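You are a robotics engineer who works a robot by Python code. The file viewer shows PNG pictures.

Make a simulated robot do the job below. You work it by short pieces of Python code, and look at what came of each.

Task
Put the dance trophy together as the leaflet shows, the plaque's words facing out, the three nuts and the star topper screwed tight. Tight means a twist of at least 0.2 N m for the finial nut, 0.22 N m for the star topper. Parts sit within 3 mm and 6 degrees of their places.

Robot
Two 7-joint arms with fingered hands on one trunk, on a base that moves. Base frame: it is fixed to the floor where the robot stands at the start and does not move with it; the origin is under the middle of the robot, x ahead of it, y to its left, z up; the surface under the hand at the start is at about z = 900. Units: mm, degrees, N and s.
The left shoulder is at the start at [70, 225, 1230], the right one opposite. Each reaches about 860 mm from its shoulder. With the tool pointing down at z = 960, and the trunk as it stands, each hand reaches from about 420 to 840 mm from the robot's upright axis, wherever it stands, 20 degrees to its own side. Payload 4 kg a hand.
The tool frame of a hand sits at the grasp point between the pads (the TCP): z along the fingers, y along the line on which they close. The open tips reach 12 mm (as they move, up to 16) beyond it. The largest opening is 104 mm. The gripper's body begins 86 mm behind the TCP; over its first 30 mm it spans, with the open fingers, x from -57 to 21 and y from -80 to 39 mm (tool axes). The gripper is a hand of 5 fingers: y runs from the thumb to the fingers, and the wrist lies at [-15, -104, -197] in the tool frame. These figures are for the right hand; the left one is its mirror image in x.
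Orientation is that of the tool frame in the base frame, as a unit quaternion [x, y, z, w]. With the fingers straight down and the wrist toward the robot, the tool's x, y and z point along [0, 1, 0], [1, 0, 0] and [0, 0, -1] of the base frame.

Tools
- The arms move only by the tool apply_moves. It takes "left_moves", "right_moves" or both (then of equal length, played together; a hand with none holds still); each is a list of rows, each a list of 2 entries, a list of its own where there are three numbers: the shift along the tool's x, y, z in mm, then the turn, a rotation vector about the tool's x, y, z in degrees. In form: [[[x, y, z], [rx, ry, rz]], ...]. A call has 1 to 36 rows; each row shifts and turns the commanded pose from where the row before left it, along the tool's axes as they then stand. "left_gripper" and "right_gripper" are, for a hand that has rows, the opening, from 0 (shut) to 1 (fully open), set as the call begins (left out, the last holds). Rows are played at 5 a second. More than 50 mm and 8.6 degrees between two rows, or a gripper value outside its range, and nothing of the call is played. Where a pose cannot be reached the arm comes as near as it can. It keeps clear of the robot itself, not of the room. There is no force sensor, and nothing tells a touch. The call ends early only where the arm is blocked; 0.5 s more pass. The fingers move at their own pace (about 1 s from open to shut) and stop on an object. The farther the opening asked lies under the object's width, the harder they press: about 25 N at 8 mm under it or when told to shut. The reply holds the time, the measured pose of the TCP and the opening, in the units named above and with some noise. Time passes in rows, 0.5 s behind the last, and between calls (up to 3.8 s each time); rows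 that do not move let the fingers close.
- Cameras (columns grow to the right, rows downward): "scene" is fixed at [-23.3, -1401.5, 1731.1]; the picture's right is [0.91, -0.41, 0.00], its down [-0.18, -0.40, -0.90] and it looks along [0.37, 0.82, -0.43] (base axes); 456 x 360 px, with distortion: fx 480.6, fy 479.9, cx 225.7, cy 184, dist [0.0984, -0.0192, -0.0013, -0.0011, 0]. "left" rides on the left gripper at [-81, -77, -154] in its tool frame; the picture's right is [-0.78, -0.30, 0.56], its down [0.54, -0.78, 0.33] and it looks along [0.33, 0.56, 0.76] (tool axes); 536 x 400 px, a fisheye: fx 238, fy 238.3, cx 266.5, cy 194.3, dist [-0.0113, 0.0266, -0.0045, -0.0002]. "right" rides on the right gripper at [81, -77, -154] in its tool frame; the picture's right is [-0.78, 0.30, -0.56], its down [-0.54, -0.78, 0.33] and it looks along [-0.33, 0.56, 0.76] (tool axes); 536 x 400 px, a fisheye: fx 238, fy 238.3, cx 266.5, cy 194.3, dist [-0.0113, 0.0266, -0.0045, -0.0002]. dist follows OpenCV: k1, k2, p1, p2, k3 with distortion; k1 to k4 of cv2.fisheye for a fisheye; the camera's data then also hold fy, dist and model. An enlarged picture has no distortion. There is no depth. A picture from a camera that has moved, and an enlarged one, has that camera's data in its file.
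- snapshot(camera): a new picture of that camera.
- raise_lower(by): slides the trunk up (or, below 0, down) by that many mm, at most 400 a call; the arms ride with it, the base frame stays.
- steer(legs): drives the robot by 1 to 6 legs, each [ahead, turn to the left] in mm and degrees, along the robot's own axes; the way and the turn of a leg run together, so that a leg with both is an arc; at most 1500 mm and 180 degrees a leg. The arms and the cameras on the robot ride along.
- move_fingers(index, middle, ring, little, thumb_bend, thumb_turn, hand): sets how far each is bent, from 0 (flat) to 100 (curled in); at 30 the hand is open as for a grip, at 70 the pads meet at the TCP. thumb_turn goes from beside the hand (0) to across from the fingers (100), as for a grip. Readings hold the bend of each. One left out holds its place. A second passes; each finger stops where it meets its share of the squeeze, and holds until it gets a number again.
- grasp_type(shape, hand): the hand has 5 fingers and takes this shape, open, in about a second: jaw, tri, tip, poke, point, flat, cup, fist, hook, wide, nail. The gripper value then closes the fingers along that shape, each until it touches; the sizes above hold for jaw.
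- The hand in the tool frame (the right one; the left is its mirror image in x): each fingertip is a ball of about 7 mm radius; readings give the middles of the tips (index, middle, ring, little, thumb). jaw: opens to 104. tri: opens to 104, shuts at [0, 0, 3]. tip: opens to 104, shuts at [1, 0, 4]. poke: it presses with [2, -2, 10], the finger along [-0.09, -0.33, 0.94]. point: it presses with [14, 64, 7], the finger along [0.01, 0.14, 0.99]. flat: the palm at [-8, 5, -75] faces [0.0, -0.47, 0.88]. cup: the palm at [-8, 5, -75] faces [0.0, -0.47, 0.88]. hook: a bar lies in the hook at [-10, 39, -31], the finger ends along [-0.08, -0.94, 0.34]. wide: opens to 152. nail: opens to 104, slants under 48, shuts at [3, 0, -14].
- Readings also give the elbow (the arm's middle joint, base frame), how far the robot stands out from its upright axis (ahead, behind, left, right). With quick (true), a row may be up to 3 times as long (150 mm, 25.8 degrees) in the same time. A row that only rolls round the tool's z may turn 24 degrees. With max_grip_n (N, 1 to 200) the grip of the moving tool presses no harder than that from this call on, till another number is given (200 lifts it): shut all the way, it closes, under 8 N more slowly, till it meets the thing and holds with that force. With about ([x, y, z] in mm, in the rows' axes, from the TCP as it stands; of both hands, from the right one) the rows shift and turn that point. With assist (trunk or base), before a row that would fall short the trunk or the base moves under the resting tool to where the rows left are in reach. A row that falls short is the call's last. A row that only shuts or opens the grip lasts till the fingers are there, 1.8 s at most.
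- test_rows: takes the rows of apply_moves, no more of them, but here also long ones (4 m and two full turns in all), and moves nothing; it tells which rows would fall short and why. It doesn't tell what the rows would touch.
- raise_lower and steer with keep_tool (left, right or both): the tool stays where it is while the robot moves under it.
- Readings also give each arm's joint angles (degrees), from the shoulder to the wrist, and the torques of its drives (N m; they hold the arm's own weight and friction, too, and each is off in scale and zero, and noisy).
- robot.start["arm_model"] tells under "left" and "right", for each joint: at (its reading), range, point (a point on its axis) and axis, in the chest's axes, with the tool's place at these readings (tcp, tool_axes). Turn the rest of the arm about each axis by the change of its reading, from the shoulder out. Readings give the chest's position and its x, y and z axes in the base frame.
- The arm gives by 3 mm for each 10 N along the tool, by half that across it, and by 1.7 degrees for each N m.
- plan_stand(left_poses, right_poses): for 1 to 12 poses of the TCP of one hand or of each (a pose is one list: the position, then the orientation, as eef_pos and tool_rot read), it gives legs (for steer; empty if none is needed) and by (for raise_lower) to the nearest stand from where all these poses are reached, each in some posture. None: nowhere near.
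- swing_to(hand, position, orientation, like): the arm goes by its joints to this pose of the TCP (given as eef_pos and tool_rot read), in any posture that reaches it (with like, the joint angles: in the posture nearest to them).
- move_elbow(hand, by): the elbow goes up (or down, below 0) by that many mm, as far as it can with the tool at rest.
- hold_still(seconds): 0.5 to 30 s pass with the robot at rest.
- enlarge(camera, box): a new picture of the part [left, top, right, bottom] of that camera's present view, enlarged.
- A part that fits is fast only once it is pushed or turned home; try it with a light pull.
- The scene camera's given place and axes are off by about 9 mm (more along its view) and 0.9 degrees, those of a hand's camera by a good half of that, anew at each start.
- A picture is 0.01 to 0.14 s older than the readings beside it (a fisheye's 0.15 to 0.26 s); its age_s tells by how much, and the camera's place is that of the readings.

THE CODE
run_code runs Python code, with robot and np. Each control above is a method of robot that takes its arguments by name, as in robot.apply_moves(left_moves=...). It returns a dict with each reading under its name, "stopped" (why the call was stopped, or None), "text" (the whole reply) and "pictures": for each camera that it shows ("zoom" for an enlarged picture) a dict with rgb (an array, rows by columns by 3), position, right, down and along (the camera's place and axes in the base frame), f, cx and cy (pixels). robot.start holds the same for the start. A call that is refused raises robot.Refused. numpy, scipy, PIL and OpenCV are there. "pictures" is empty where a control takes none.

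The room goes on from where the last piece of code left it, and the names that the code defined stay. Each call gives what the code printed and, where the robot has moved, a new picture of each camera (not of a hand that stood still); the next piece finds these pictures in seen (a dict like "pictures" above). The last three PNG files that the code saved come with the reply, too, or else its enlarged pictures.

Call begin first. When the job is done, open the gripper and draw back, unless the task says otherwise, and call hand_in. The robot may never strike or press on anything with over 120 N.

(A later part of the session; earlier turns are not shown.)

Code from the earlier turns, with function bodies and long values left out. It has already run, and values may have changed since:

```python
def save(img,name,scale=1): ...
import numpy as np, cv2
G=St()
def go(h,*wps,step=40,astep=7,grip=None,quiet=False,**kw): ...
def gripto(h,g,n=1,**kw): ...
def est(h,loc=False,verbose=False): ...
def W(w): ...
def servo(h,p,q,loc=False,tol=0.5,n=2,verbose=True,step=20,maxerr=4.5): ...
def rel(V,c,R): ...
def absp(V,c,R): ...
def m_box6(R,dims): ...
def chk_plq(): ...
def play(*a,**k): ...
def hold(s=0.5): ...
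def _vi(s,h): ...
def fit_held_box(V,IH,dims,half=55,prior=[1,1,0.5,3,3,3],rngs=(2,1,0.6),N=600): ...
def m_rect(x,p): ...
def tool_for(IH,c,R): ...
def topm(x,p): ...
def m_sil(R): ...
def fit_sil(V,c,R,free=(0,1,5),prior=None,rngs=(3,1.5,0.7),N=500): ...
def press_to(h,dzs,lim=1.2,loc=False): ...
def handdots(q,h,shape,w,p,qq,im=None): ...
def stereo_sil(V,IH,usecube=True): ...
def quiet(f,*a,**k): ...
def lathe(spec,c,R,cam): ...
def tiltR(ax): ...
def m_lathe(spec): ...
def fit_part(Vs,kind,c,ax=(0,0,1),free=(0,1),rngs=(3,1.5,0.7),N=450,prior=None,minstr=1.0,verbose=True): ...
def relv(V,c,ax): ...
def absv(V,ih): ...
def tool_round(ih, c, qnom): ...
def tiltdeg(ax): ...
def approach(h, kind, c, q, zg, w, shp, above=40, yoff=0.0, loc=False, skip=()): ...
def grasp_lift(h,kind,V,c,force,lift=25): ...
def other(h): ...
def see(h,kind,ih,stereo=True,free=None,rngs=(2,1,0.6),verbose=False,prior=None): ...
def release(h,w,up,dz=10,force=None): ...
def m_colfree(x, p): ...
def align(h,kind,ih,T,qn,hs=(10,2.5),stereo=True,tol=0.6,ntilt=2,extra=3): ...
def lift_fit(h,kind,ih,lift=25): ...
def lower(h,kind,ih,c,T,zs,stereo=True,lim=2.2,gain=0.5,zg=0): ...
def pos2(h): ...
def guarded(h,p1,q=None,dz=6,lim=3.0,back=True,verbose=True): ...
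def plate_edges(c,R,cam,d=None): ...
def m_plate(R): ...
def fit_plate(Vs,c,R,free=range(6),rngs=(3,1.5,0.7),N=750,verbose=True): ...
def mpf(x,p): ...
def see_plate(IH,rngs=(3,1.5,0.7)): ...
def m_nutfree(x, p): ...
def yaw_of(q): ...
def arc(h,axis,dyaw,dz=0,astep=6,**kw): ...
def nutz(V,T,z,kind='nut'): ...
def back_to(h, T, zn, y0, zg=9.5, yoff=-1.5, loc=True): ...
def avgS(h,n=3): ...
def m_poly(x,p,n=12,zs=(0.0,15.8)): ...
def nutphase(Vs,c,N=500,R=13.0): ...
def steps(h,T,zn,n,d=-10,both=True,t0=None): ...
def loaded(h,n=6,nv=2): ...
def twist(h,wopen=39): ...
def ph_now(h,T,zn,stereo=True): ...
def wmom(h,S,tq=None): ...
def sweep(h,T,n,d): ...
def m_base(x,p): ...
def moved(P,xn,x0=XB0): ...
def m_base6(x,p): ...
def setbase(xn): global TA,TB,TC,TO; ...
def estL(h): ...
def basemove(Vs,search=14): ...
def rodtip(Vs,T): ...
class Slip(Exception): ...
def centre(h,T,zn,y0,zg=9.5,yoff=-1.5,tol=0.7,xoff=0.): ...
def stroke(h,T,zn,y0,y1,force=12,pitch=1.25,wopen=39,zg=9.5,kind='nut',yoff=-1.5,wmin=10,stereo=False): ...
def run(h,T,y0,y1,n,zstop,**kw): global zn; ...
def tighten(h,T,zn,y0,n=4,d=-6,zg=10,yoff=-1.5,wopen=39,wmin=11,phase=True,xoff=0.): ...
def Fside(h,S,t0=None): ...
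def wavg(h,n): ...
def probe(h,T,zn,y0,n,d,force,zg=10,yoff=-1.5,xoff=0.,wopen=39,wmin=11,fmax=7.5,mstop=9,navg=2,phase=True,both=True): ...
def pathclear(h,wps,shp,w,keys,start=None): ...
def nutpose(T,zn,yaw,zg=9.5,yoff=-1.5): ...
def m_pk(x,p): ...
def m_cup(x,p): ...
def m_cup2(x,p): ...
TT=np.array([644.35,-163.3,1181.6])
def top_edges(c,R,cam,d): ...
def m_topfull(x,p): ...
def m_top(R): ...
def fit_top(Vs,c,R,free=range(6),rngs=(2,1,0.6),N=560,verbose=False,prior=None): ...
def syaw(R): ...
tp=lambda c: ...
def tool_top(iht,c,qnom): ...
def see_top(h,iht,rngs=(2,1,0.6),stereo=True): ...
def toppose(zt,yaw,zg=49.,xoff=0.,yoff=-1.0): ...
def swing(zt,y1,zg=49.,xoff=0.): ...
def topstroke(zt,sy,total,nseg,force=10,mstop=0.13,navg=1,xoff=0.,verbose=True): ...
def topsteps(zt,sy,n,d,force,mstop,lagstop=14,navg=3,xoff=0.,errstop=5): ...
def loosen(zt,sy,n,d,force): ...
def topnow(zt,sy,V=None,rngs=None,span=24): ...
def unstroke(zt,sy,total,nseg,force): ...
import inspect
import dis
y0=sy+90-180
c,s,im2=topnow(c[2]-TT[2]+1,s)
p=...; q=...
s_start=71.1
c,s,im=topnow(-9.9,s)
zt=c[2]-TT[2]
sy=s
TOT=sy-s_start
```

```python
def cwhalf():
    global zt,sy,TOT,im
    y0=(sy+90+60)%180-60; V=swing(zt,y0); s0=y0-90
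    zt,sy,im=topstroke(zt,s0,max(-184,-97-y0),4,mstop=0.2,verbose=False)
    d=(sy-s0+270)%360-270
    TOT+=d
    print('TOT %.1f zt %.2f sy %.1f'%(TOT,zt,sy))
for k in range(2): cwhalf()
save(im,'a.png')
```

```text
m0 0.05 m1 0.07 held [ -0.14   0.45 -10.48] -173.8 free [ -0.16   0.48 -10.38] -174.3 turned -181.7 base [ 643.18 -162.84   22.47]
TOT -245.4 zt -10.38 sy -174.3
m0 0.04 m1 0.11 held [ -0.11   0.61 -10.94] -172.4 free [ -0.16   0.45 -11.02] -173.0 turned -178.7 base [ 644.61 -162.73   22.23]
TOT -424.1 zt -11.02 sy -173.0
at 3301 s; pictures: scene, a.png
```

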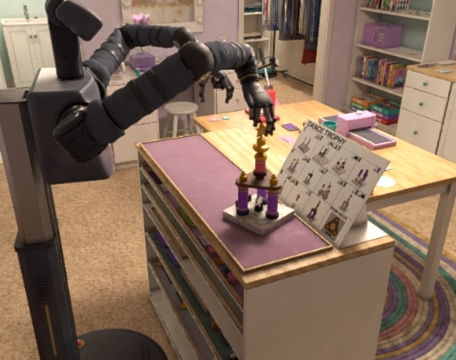

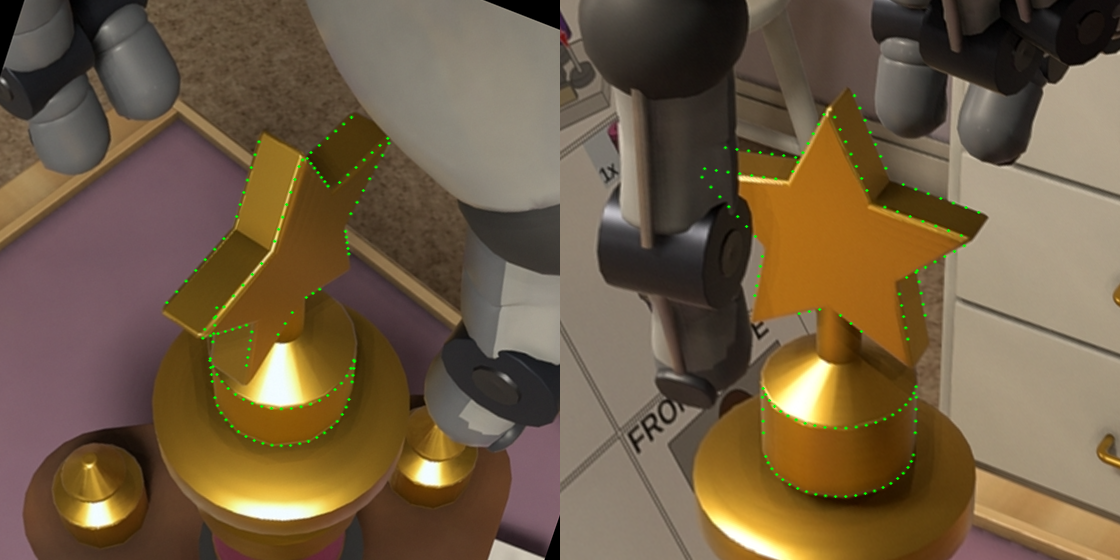

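```python
for k in range(3): cwhalf()
save(im,'a.png')
```

```text
m0 0.03 m1 0.04 held [  0.16   0.98 -11.2 ] -172.7 free [ -0.14   0.44 -11.63] -172.7 turned -179.7 base [ 644.57 -163.12   22.25]
TOT -603.8 zt -11.63 sy -172.7
m0 -0.01 m1 0.13 held [ -0.11   0.52 -12.09] -172.2 free [ -0.01   0.42 -12.15] -172.2 turned -179.5 base [ 644.3  -161.96   22.48]
TOT -783.3 zt -12.15 sy -172.2
m0 -0.02 m1 0.09 held [  0.06   0.47 -12.85] -169.9 free [ -0.01   0.59 -12.63] -170.3 turned -178.1 base [ 645.5  -161.9    22.58]
TOT -961.4 zt -12.63 sy -170.3
at 3373 s; pictures: scene, a.png
```

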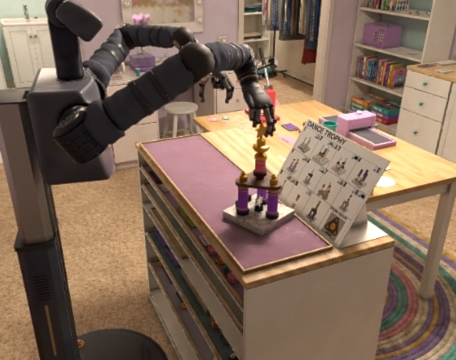

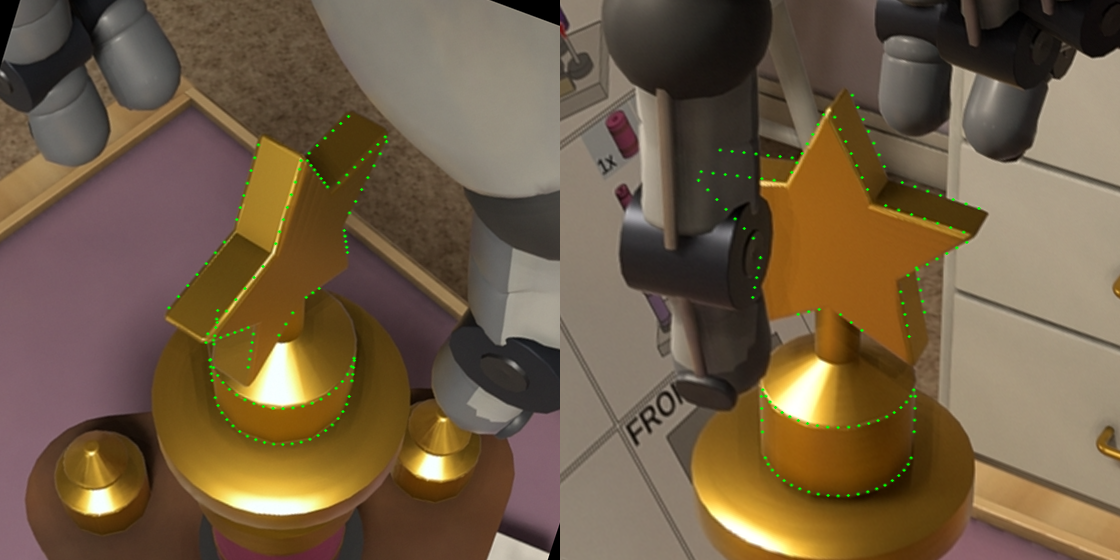

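```python
for k in range(2): cwhalf()
save(im,'a.png')
```

```text
m0 0.03 m1 0.08 held [  0.     0.27 -13.51] -171.2 free [  0.03   0.39 -13.44] -171.2 turned -180.9 base [ 645.21 -162.61   22.41]
TOT -1142.3 zt -13.44 sy -171.2
m0 0.04 m1 0.08 held [  0.07   0.3  -13.98] -167.1 free [  0.07   0.32 -14.07] -169.7 turned -178.5 base [ 644.54 -162.35   22.46]
TOT -1320.8 zt -14.07 sy -169.7
at 3423 s; pictures: scene, a.png
```

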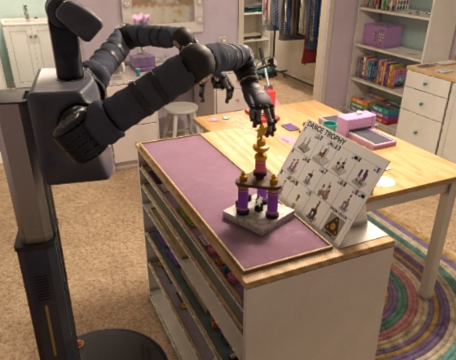

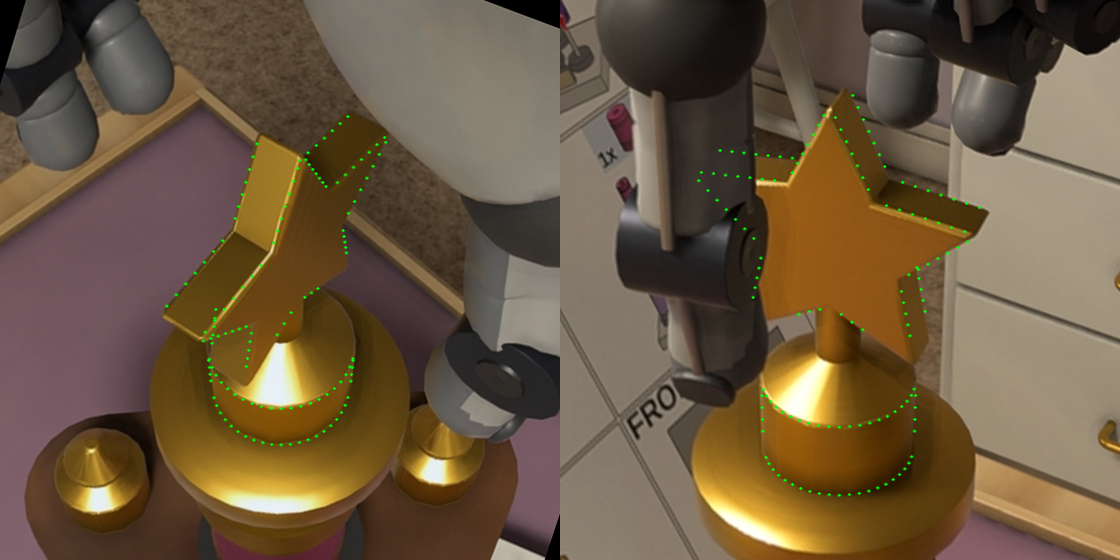

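```python
y0=(sy+90+60)%180-60; V=swing(zt,y0); s0=y0-90
zt,sy,im=topstroke(zt,s0,-105,5,mstop=0.2,navg=2,verbose=True)
d=(sy-s0+270)%360-270; TOT+=d
print('TOT %.1f zt %.2f sy %.1f'%(TOT,zt,sy))
save(im,'a.png')
```

```text
turn twist Fx Fy w err
[[   0.     -0.02   -0.43    0.38    6.8    -0.12   -0.56    0.68]
 [ -21.      0.07   -2.53    0.64    6.     -0.43   -0.84   -1.35]
 [ -42.      0.09   -2.43    0.71    5.9    -0.49   -0.69   -1.58]
 [ -63.      0.1    -1.97    0.76    6.8     0.87   -0.76    0.3 ]
 [ -84.      0.18   -2.21    3.06    7.4     0.92   -0.01    0.77]
 [-105.      0.17   -1.2     2.11    6.8     0.78    0.11    0.74]]
m0 0.03 m1 0.07 held [  0.6   -0.12 -14.65] -79.1 free [  0.21   0.26 -14.36] -79.7 turned -90.0 base [ 645.46 -162.44   22.45]
TOT -1410.8 zt -14.36 sy -79.7
at 3449 s; pictures: scene, right, a.png
```

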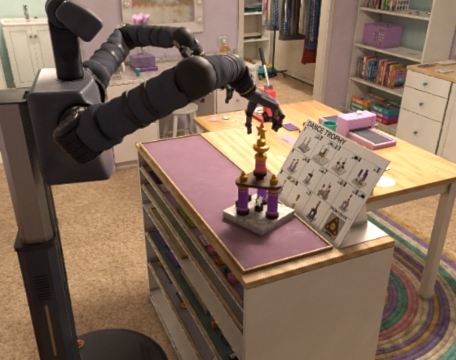

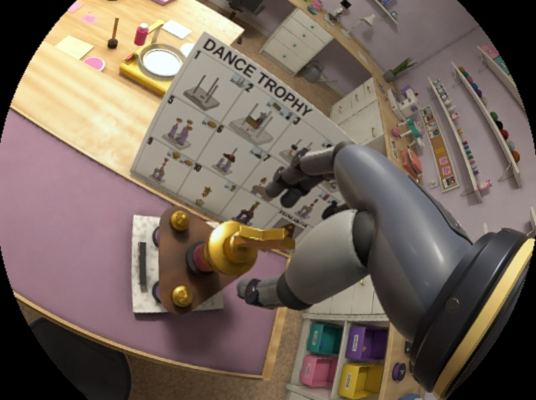

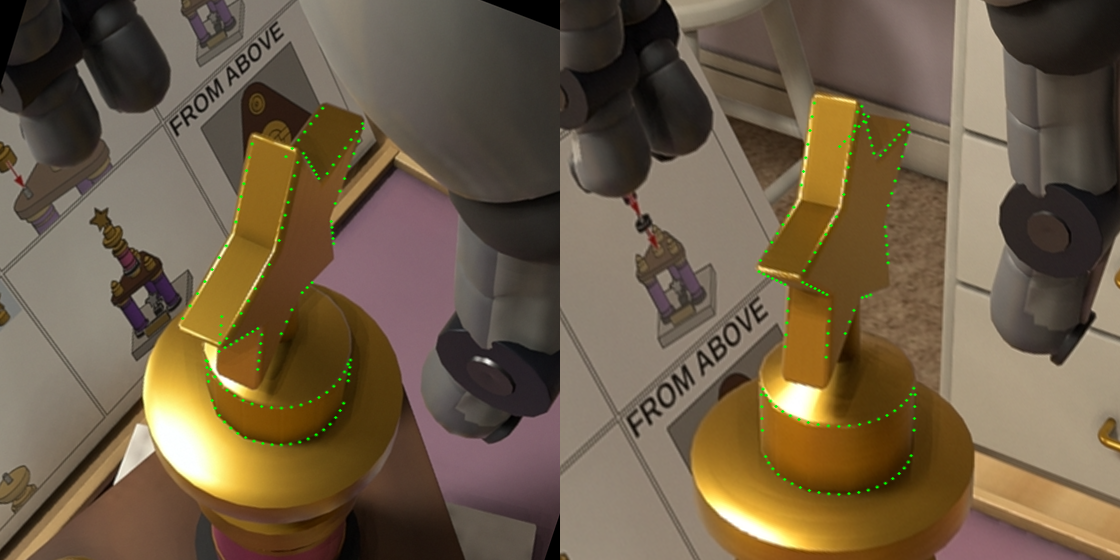

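```python
y0=(sy+90+60)%180-60; V=swing(zt,y0); s0=y0-90
r=topsteps(zt,s0,5,-10,200,0.40,lagstop=22,navg=4)
print(type(r),len(r))
zt,sy,im=r
d=(sy-s0+270)%360-270; TOT+=d
print('TOT %.1f zt %.2f sy %.1f'%(TOT,zt,sy))
save(im,'a.png')
```

```text
hand star lag twist Fx Fy w pos
[[  10.54  -79.17    0.29   -0.03   -1.86    1.07    2.6     0.27    0.34  -14.15]
 [   0.44  -88.14    1.41    0.04   -4.75    0.03    2.8     0.55   -0.21  -14.7 ]
 [  -9.28  -86.54   12.74    0.07   -2.08   -0.53    1.8     0.73    0.03  -14.47]
 [ -19.2   -97.01   12.19    0.13   -1.55   -0.28    1.7     0.76   -0.52  -15.05]
 [ -29.15 -107.98   11.17    0.13   -1.8     0.16    1.7     0.47    0.13  -14.59]
 [ -39.05 -117.64   11.41    0.13   -0.48    0.52    2.1     0.63   -0.59  -15.23]]
m0 0.09 m1 0.08 free [  0.51  -0.26 -15.03] -118.6 base [ 645.73 -162.47   22.46]
<class 'tuple'> 3
TOT -1449.7 zt -15.03 sy -118.6
at 3475 s; pictures: scene, right, a.png
```

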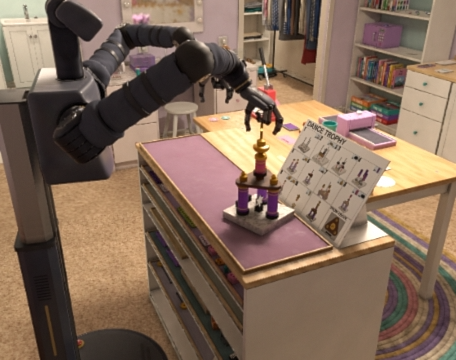

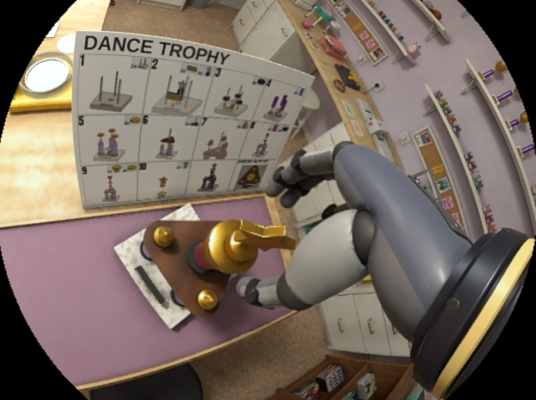

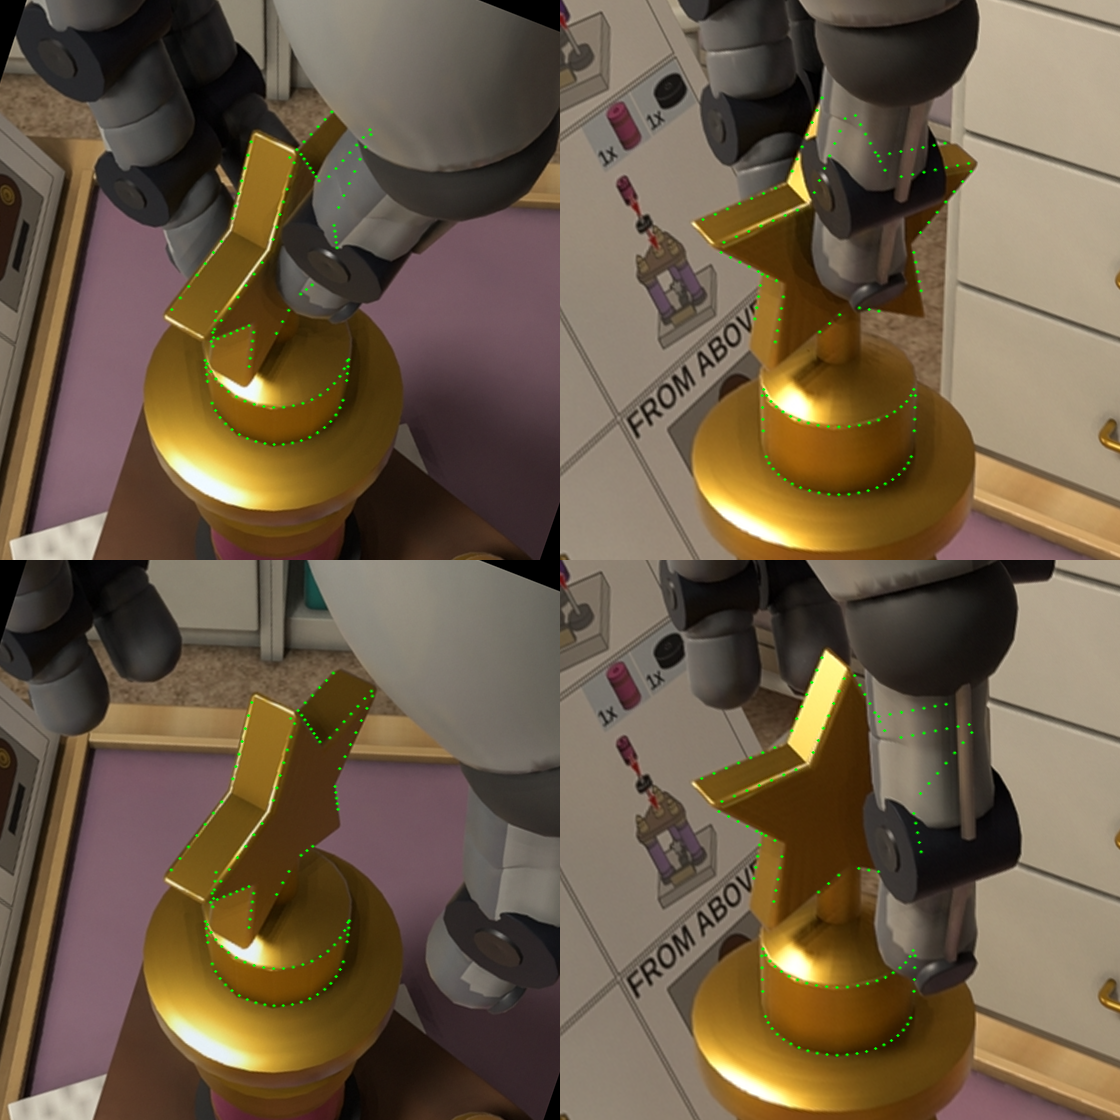

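```python
y0=(sy+90+60)%180-60; V=swing(-14.7,y0); s0=y0-90
zt,sy,im=topsteps(-14.7,s0,6,-9,200,0.42,lagstop=24,navg=5)
d=(sy-s0+270)%360-270; TOT+=d
print('TOT %.1f zt %.2f sy %.1f'%(TOT,zt,sy))
save(im,'a.png')
```

```text
hand star lag twist Fx Fy w pos
[[ -28.5  -119.34   -0.84    0.03   -0.88    1.57    2.      0.52   -0.01  -14.7 ]
 [ -37.33 -120.82    6.51    0.02   -2.77    1.16    3.4     0.55   -0.08  -14.66]
 [ -46.33 -124.09   12.24    0.15   -2.23    2.03    2.4     0.56   -0.62  -15.15]
 [ -55.01 -133.8    11.21    0.14   -1.34    3.15    2.5     0.43   -0.4   -14.87]
 [ -64.25 -143.56   10.69    0.14   -1.      3.08    1.8     0.28   -0.36  -14.93]
 [ -73.1  -152.45   10.65    0.16   -0.85    3.35    2.1     0.09   -0.31  -14.84]
 [ -82.01 -162.24    9.77    0.2     1.13    1.98    2.6     0.12   -0.01  -14.59]]
m0 0.12 m1 0.11 free [  0.22   0.01 -14.59] -162.3 base [ 645.43 -162.74   22.45]
TOT -1493.4 zt -14.59 sy -162.3
at 3506 s; pictures: scene, right, a.png
```

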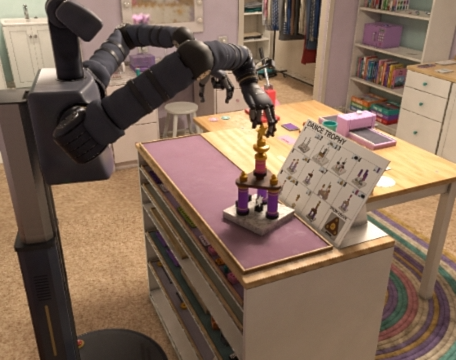

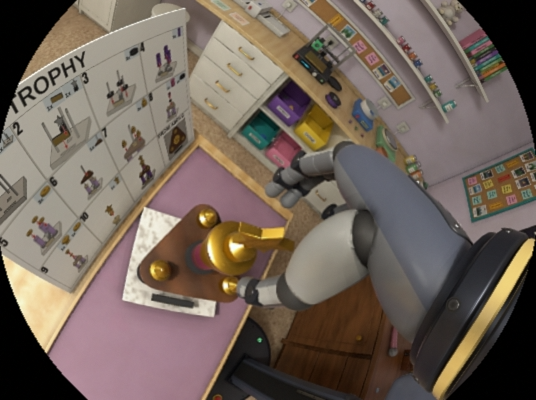

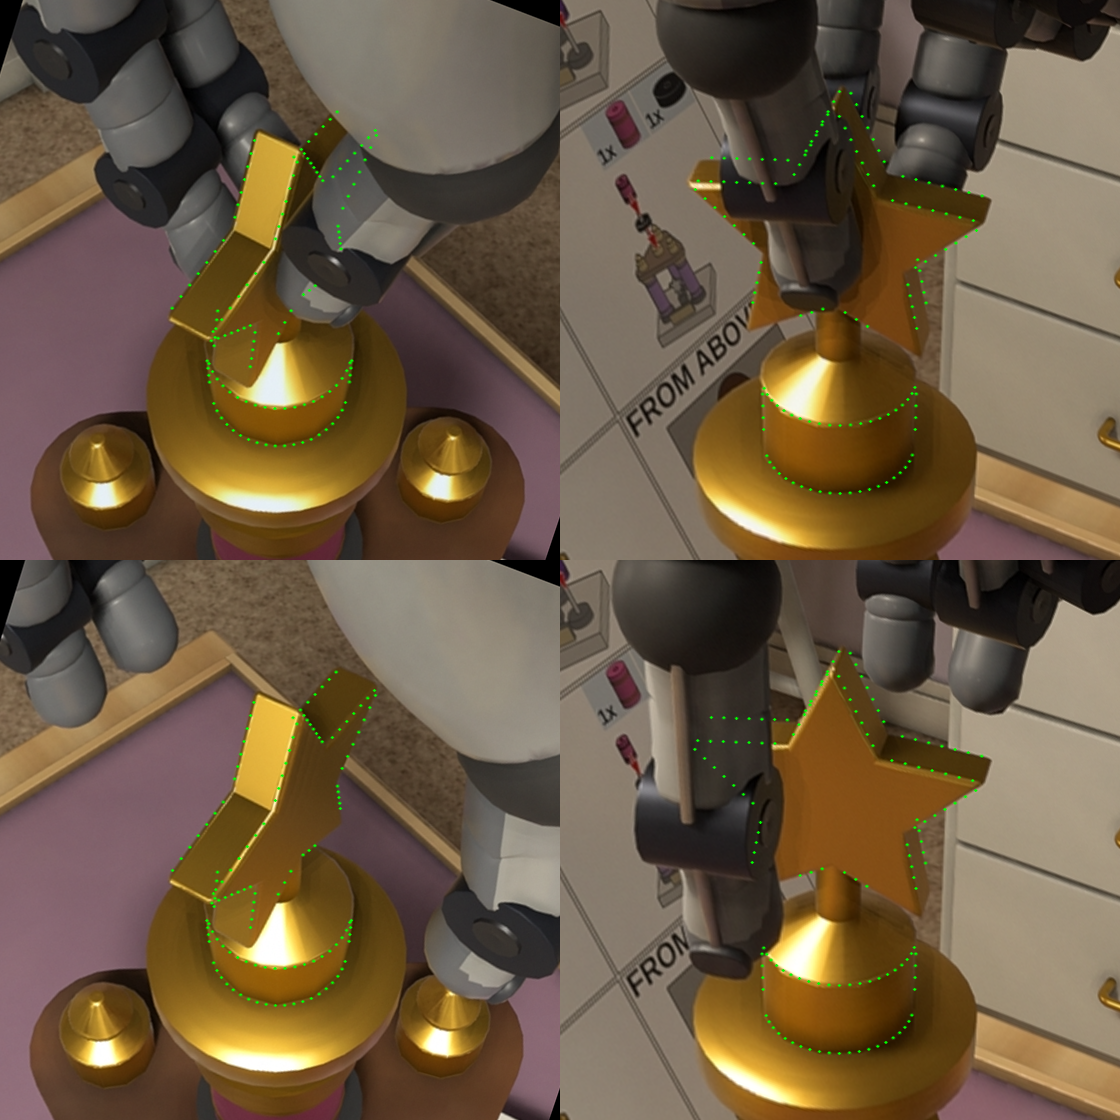

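```python
y0=(sy+90+60)%180-60; print(y0); V=swing(-14.7,y0); s0=y0-90
zt,sy,im=topsteps(-14.7,s0,6,-9,200,0.40,lagstop=22,navg=5)
d=(sy-s0+270)%360-270; TOT+=d
print('TOT %.1f zt %.2f sy %.1f'%(TOT,zt,sy))
save(im,'a.png')
```

```text
107.65401711062677
 hand star lag twist Fx Fy w pos
[[107.74  18.86   1.12  -0.03   4.32  -1.13   2.     0.37  -0.07 -14.67]
 [ 99.15  18.36   9.21   0.15   2.99  -0.73   3.5    0.28  -0.21 -14.43]
 [ 90.43  14.23  13.8    0.32  -1.41   2.07   3.7    0.43   0.04 -14.66]
 [ 81.48   5.17  13.69   0.37  -1.5    3.01   3.3    0.22   0.24 -14.62]
 [ 72.3   -3.58  14.12   0.35  -0.76   3.22   3.4    0.37   0.16 -14.48]
 [ 63.54  -7.59  18.87   0.46  -1.6    3.21   3.7    0.48   0.15 -14.63]]
m0 -0.00 m1 0.02 free [  0.6    0.28 -14.85] -8.0 base [ 645.64 -162.81   22.5 ]
TOT -1519.1 zt -14.85 sy -8.0
at 3541 s; pictures: scene, right, a.png
```

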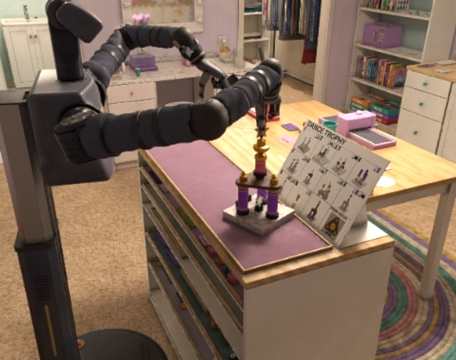

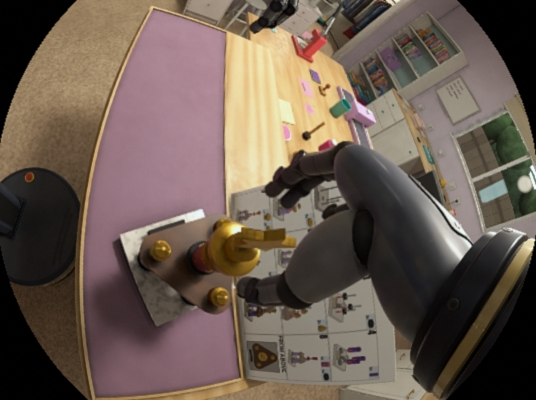

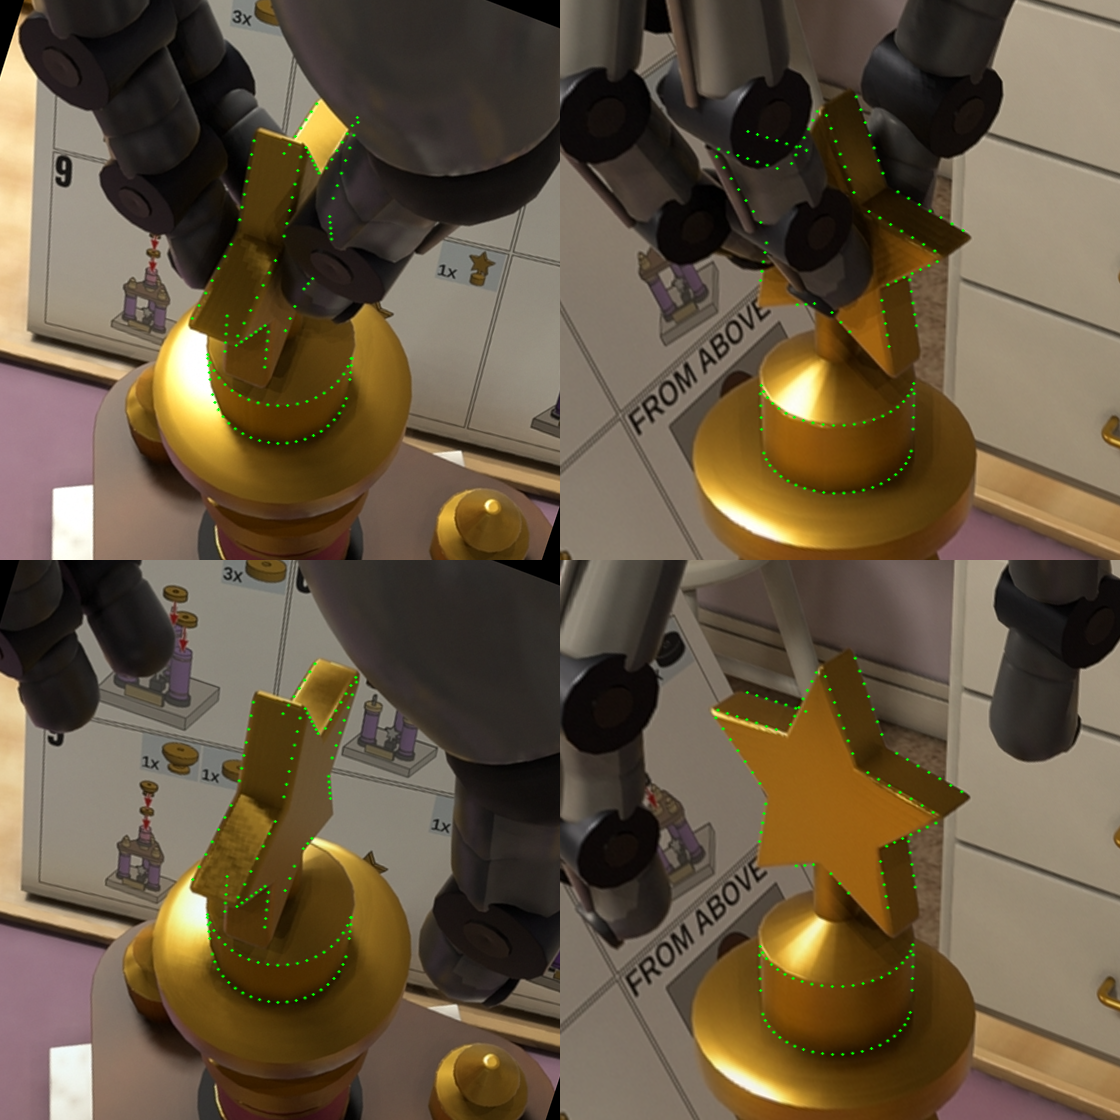

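```python
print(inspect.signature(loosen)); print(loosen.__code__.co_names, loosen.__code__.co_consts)
dis.dis(loosen)
```

```text
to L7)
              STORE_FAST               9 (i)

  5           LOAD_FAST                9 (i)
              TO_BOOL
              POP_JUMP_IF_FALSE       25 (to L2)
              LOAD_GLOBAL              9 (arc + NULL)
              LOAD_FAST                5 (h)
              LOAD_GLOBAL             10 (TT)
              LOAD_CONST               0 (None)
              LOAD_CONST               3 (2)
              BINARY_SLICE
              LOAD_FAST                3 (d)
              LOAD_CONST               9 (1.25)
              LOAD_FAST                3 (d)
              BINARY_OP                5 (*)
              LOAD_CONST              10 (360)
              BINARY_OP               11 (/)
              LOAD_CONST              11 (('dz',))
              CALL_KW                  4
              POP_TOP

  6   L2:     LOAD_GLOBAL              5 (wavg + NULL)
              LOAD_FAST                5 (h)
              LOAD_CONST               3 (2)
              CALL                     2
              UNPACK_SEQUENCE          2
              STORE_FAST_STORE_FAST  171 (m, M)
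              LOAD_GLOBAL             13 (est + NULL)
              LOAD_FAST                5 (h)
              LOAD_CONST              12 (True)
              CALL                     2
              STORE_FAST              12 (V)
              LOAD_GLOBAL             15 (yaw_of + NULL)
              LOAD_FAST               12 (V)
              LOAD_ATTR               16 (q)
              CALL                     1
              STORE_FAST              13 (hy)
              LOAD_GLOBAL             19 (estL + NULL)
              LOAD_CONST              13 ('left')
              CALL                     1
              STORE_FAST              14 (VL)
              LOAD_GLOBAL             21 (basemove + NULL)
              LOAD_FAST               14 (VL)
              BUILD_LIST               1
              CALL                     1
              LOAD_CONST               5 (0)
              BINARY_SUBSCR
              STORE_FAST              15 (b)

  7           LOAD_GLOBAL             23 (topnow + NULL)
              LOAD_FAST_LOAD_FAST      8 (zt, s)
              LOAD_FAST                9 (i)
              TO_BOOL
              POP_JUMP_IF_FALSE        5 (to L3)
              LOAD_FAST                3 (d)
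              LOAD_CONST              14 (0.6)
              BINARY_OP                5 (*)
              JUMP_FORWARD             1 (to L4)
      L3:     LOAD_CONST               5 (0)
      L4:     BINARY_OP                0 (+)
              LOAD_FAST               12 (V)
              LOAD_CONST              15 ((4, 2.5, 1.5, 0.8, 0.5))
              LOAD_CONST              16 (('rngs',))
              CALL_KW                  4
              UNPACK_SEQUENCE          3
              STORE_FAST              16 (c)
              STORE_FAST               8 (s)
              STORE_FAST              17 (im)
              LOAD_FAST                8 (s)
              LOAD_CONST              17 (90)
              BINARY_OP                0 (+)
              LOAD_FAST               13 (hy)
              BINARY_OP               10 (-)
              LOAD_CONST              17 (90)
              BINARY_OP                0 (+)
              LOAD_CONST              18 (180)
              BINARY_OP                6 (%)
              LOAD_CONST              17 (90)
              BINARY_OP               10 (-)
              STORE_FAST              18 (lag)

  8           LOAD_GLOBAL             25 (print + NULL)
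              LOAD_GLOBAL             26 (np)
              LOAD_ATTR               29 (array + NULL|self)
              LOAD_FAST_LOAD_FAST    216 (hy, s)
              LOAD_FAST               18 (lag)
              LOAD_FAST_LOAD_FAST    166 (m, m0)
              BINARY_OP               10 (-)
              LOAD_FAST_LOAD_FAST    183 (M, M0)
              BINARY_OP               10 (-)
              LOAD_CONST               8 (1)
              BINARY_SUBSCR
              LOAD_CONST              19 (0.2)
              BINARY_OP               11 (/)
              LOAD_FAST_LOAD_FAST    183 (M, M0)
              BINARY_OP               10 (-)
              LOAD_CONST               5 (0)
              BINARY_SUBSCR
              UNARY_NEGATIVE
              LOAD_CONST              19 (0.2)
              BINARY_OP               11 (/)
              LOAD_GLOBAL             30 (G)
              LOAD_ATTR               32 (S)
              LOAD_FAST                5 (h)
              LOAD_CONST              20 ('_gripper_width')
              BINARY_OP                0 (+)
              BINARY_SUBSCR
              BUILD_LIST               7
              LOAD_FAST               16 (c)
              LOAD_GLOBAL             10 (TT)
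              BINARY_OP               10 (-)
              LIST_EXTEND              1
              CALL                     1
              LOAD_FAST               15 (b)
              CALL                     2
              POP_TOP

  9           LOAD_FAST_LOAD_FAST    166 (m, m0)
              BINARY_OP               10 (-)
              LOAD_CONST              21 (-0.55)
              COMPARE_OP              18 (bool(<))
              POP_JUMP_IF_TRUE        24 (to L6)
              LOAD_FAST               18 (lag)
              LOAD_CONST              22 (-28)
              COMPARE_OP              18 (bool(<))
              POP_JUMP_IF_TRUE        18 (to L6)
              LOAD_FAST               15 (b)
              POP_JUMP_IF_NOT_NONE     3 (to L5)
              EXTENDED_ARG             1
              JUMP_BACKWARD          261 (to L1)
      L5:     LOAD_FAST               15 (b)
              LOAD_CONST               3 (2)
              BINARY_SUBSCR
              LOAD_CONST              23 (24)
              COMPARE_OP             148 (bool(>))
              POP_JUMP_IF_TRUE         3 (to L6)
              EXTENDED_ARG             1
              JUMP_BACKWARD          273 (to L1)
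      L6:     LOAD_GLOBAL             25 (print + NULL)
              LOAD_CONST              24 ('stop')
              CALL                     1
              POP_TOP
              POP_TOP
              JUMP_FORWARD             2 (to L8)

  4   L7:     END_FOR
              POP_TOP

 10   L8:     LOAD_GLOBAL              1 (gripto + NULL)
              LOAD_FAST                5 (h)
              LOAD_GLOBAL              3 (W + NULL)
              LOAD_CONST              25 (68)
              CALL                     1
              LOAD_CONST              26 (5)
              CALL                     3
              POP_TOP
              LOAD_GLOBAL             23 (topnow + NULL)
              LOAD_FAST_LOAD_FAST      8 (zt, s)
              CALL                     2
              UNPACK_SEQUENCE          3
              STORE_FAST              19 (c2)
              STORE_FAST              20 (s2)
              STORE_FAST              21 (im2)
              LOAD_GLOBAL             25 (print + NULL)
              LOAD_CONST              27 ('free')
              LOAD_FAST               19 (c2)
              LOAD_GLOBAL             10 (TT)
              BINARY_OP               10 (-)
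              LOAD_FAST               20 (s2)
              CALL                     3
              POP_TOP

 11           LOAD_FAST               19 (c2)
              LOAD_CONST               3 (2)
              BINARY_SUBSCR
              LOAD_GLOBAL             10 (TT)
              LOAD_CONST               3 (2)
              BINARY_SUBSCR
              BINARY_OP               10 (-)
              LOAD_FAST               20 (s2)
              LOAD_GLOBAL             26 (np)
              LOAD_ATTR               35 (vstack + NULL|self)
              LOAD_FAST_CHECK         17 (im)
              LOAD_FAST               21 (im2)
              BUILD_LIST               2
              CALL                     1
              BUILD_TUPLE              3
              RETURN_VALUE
at 3541 s; pictures: none, as the robot has not moved
```

```python
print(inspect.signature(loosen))
y0=sy+90; V=swing(-14.7,y0); s0=y0-90
zt,sy,im=loosen(-14.7,s0,4,7.5,200); TOT+=sy-s0
print('TOT %.1f zt %.2f sy %.1f'%(TOT,zt,sy))
y0=sy+90-180; V=swing(-14.7,y0); s0=y0-90
zt,sy,im=loosen(-14.7,s0,6,12,200); TOT+=sy-s0
print('TOT %.1f zt %.2f sy %.1f'%(TOT,zt,sy))
save(im,'a.png')
```

```text
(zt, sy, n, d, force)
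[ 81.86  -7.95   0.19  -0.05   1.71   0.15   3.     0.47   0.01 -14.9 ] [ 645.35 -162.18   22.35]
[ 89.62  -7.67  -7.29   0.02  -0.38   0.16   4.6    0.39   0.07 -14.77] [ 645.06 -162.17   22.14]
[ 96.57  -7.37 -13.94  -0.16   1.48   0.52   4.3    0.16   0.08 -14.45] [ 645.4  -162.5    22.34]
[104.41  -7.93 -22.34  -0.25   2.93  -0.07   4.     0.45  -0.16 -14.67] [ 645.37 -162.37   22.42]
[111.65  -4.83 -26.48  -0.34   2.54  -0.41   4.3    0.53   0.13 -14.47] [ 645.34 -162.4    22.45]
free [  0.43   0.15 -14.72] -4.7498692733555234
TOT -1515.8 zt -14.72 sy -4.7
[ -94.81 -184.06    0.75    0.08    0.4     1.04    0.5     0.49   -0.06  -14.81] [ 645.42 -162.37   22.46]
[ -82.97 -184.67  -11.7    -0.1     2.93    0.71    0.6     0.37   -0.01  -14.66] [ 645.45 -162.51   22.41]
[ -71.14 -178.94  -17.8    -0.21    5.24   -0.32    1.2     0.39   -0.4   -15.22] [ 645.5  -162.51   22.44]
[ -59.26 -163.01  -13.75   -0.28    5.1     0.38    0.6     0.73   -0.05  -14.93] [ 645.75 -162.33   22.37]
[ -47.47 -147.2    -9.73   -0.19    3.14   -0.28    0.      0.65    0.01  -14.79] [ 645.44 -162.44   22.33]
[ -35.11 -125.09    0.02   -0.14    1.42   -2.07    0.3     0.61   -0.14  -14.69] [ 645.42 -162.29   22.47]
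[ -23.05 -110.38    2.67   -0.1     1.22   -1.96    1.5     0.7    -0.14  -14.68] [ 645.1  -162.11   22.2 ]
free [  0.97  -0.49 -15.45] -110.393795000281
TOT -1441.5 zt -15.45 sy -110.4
at 3584 s; pictures: scene, right, a.png
```

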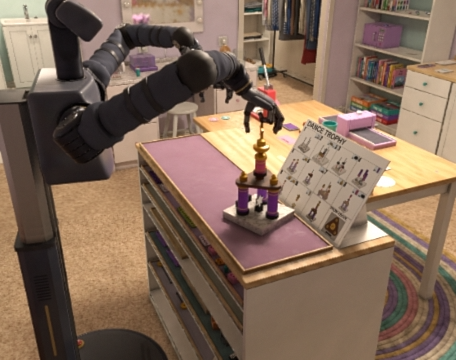

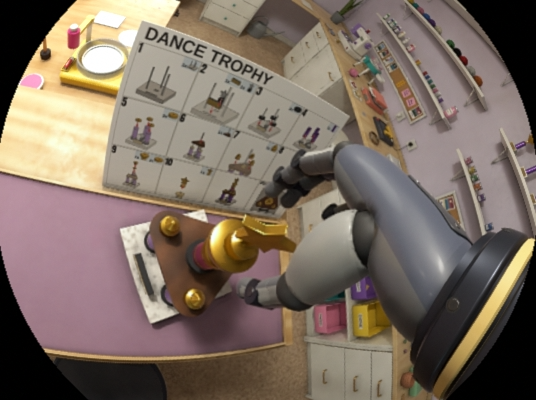

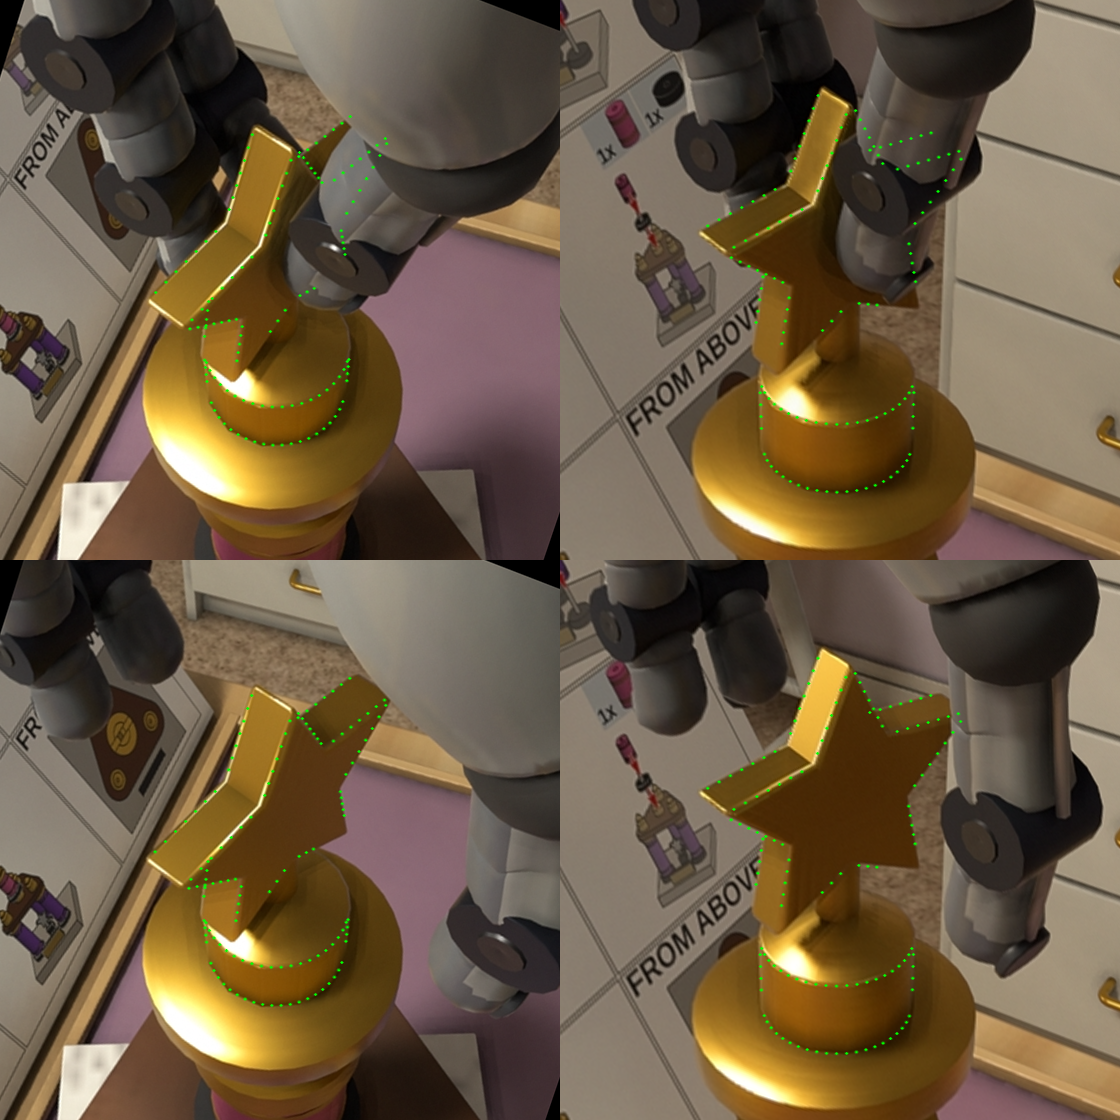

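```python
zt=-14.5
y0=sy+90; V=swing(zt,y0); s0=y0-90
zt,sy,im=unstroke(zt,s0,108-y0,4,10); TOT+=sy-s0
print('TOT %.1f zt %.2f sy %.1f'%(TOT,zt,sy))
def ccwhalf(end=108):
    global zt,sy,TOT,im
    y0=(sy+90+100)%180-100; assert y0<-50,y0
    V=swing(zt,y0); s0=y0-90
    zt,sy,im=unstroke(zt,s0,end-y0,4,10); TOT+=sy-s0
    print('TOT %.1f zt %.2f sy %.1f'%(TOT,zt,sy))
for k in range(3): ccwhalf()
save(im,'a.png')
```

```text
twist [np.float64(-0.1), np.float64(-0.1), np.float64(-0.25), np.float64(-0.14)] pos [  0.47   0.18 -14.21] star 16.2 turned 126.6 score 122 base [ 645.36 -162.37   22.46]
TOT -1314.9 zt -14.21 sy 16.2
twist [np.float64(-0.17), np.float64(-0.05), np.float64(-0.03), np.float64(-0.05)] pos [  0.38   0.25 -13.5 ] star 15.1 turned 178.9 score 127 base [ 645.32 -162.39   22.45]
TOT -1136.0 zt -13.50 sy 15.1
twist [np.float64(-0.1), np.float64(-0.16), np.float64(-0.12), np.float64(-0.24)] pos [  0.25   0.16 -12.87] star 18.5 turned 183.5 score 124 base [ 645.15 -162.39   22.42]
TOT -952.6 zt -12.87 sy 18.5
twist [np.float64(0.11), np.float64(0.04), np.float64(-0.05), np.float64(-0.18)] pos [  0.14   0.12 -12.35] star 14.2 turned 175.7 score 123 base [ 645.12 -162.38   22.42]
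TOT -776.9 zt -12.35 sy 14.2
at 3668 s; pictures: scene, right, a.png
```

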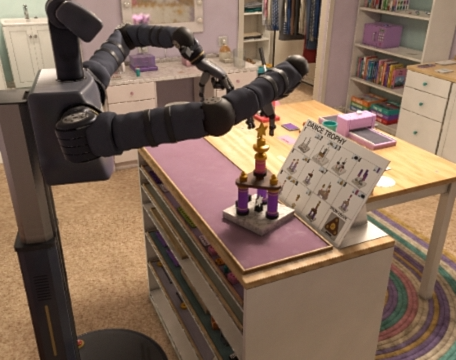

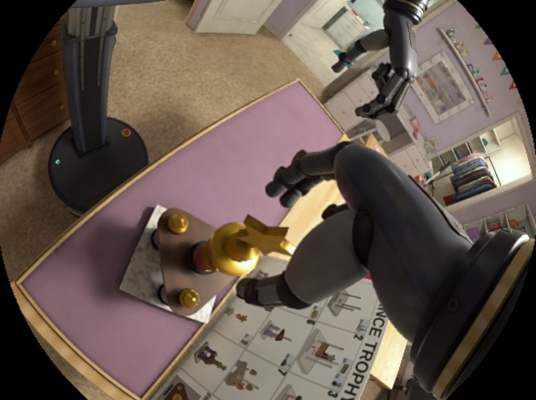

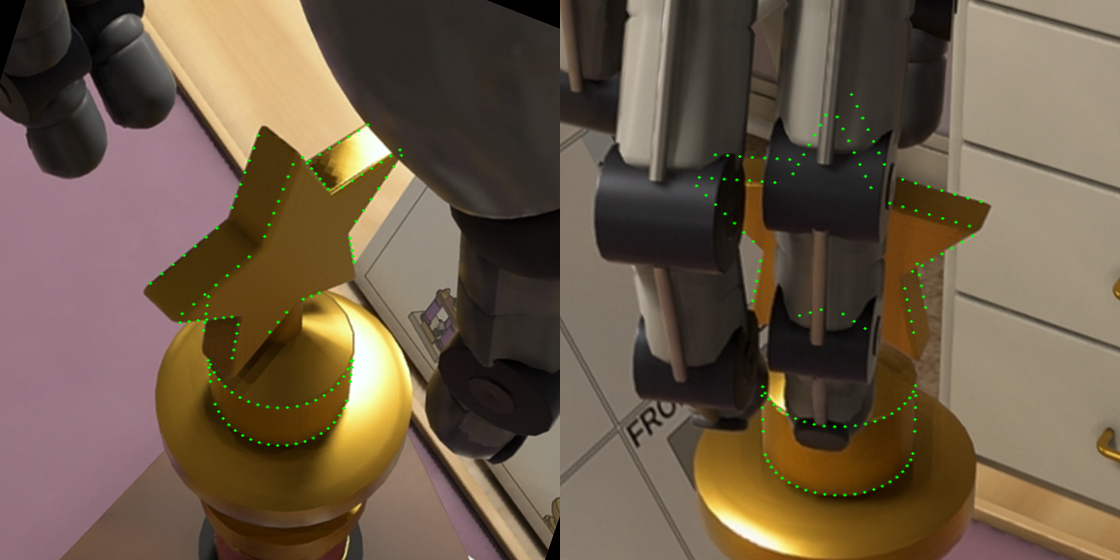

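```python
for k in range(4): ccwhalf()
save(im,'a.png')
```

```text
twist [np.float64(-0.08), np.float64(-0.2), np.float64(-0.07), np.float64(-0.17)] pos [  0.3    0.23 -11.84] star 14.4 turned 180.2 score 128 base [ 645.26 -162.31   22.42]
TOT -596.7 zt -11.84 sy 14.4
twist [np.float64(-0.12), np.float64(-0.08), np.float64(-0.11), np.float64(-0.1)] pos [  0.05   0.18 -11.14] star 17.4 turned 182.9 score 123 base [ 645.01 -162.38   22.4 ]
TOT -413.7 zt -11.14 sy 17.4
twist [np.float64(0.01), np.float64(-0.13), np.float64(-0.17), np.float64(-0.2)] pos [  0.06   0.11 -10.57] star 16.4 turned 179.0 score 126 base [ 645.1  -162.43   22.45]
TOT -234.7 zt -10.57 sy 16.4
twist [np.float64(-0.11), np.float64(-0.14), np.float64(-0.14), np.float64(-0.08)] pos [ 0.03  0.17 -9.87] star 16.0 turned 179.7 score 123 base [ 644.89 -162.36   22.35]
TOT -55.1 zt -9.87 sy 16.0
at 3760 s; pictures: scene, a.png
```

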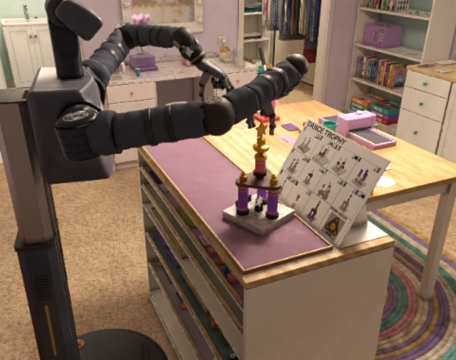

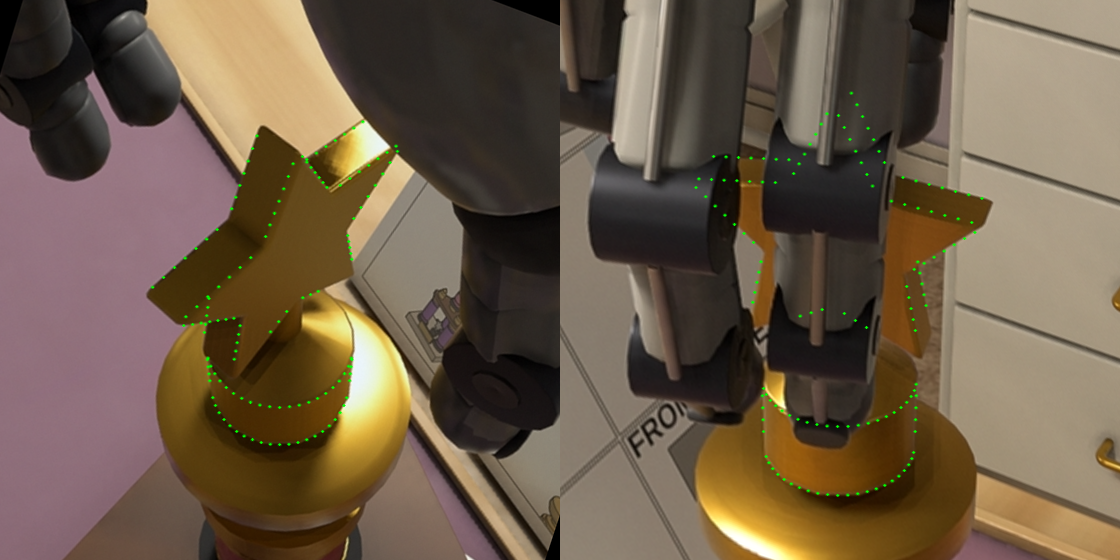

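```python
y0=sy+90-180; V=swing(zt,y0); s0=y0-90
gripto('right',W(30),2)
gripto('right',0,6,max_grip_n=10)
zgrip=G.cmd['right'][0][2]
c,s,im0=topnow(zt,sy); print('held',c-TT,s,zgrip)
arc('right',TT[:2],92,dz=0.5)
c,s,im1=topnow(c[2]-TT[2],s+92,span=12); print('turned',c-TT,s)
p,q=G.cmd['right']
go('right',(p+np.array([0,0,2.3]),q))
c,s,im2=topnow(c[2]-TT[2]+1.5,s,span=12); print('lifted',c-TT,s, G.cmd['right'][0], G.S['right_eef_pos'], yaw_of(G.cmd['right'][1]))
save(np.vstack([im1,im2]),'a.png')
```

```text
held [-0.05  0.34 -9.74] 15.85192515209235 1224.2670747640568
turned [-0.39  0.08 -9.67] 111.92964656564894
right t 3776.8 p [ 644.  -163.6 1225.2] err [-1.07 -1.37 -1.87] aerr [-0.61 -0.27  0.06] w 0.2 J [119.5, 31.5, -108.4, 96.3, 91.5, -55.5, 39.5]
lifted [-0.12 -0.29 -8.66] 117.91776186325026 [ 645.07 -162.23 1227.07] [644.1, -163.5, 1225.7] 17.919702510762434
at 3777 s; pictures: scene, right, a.png
```

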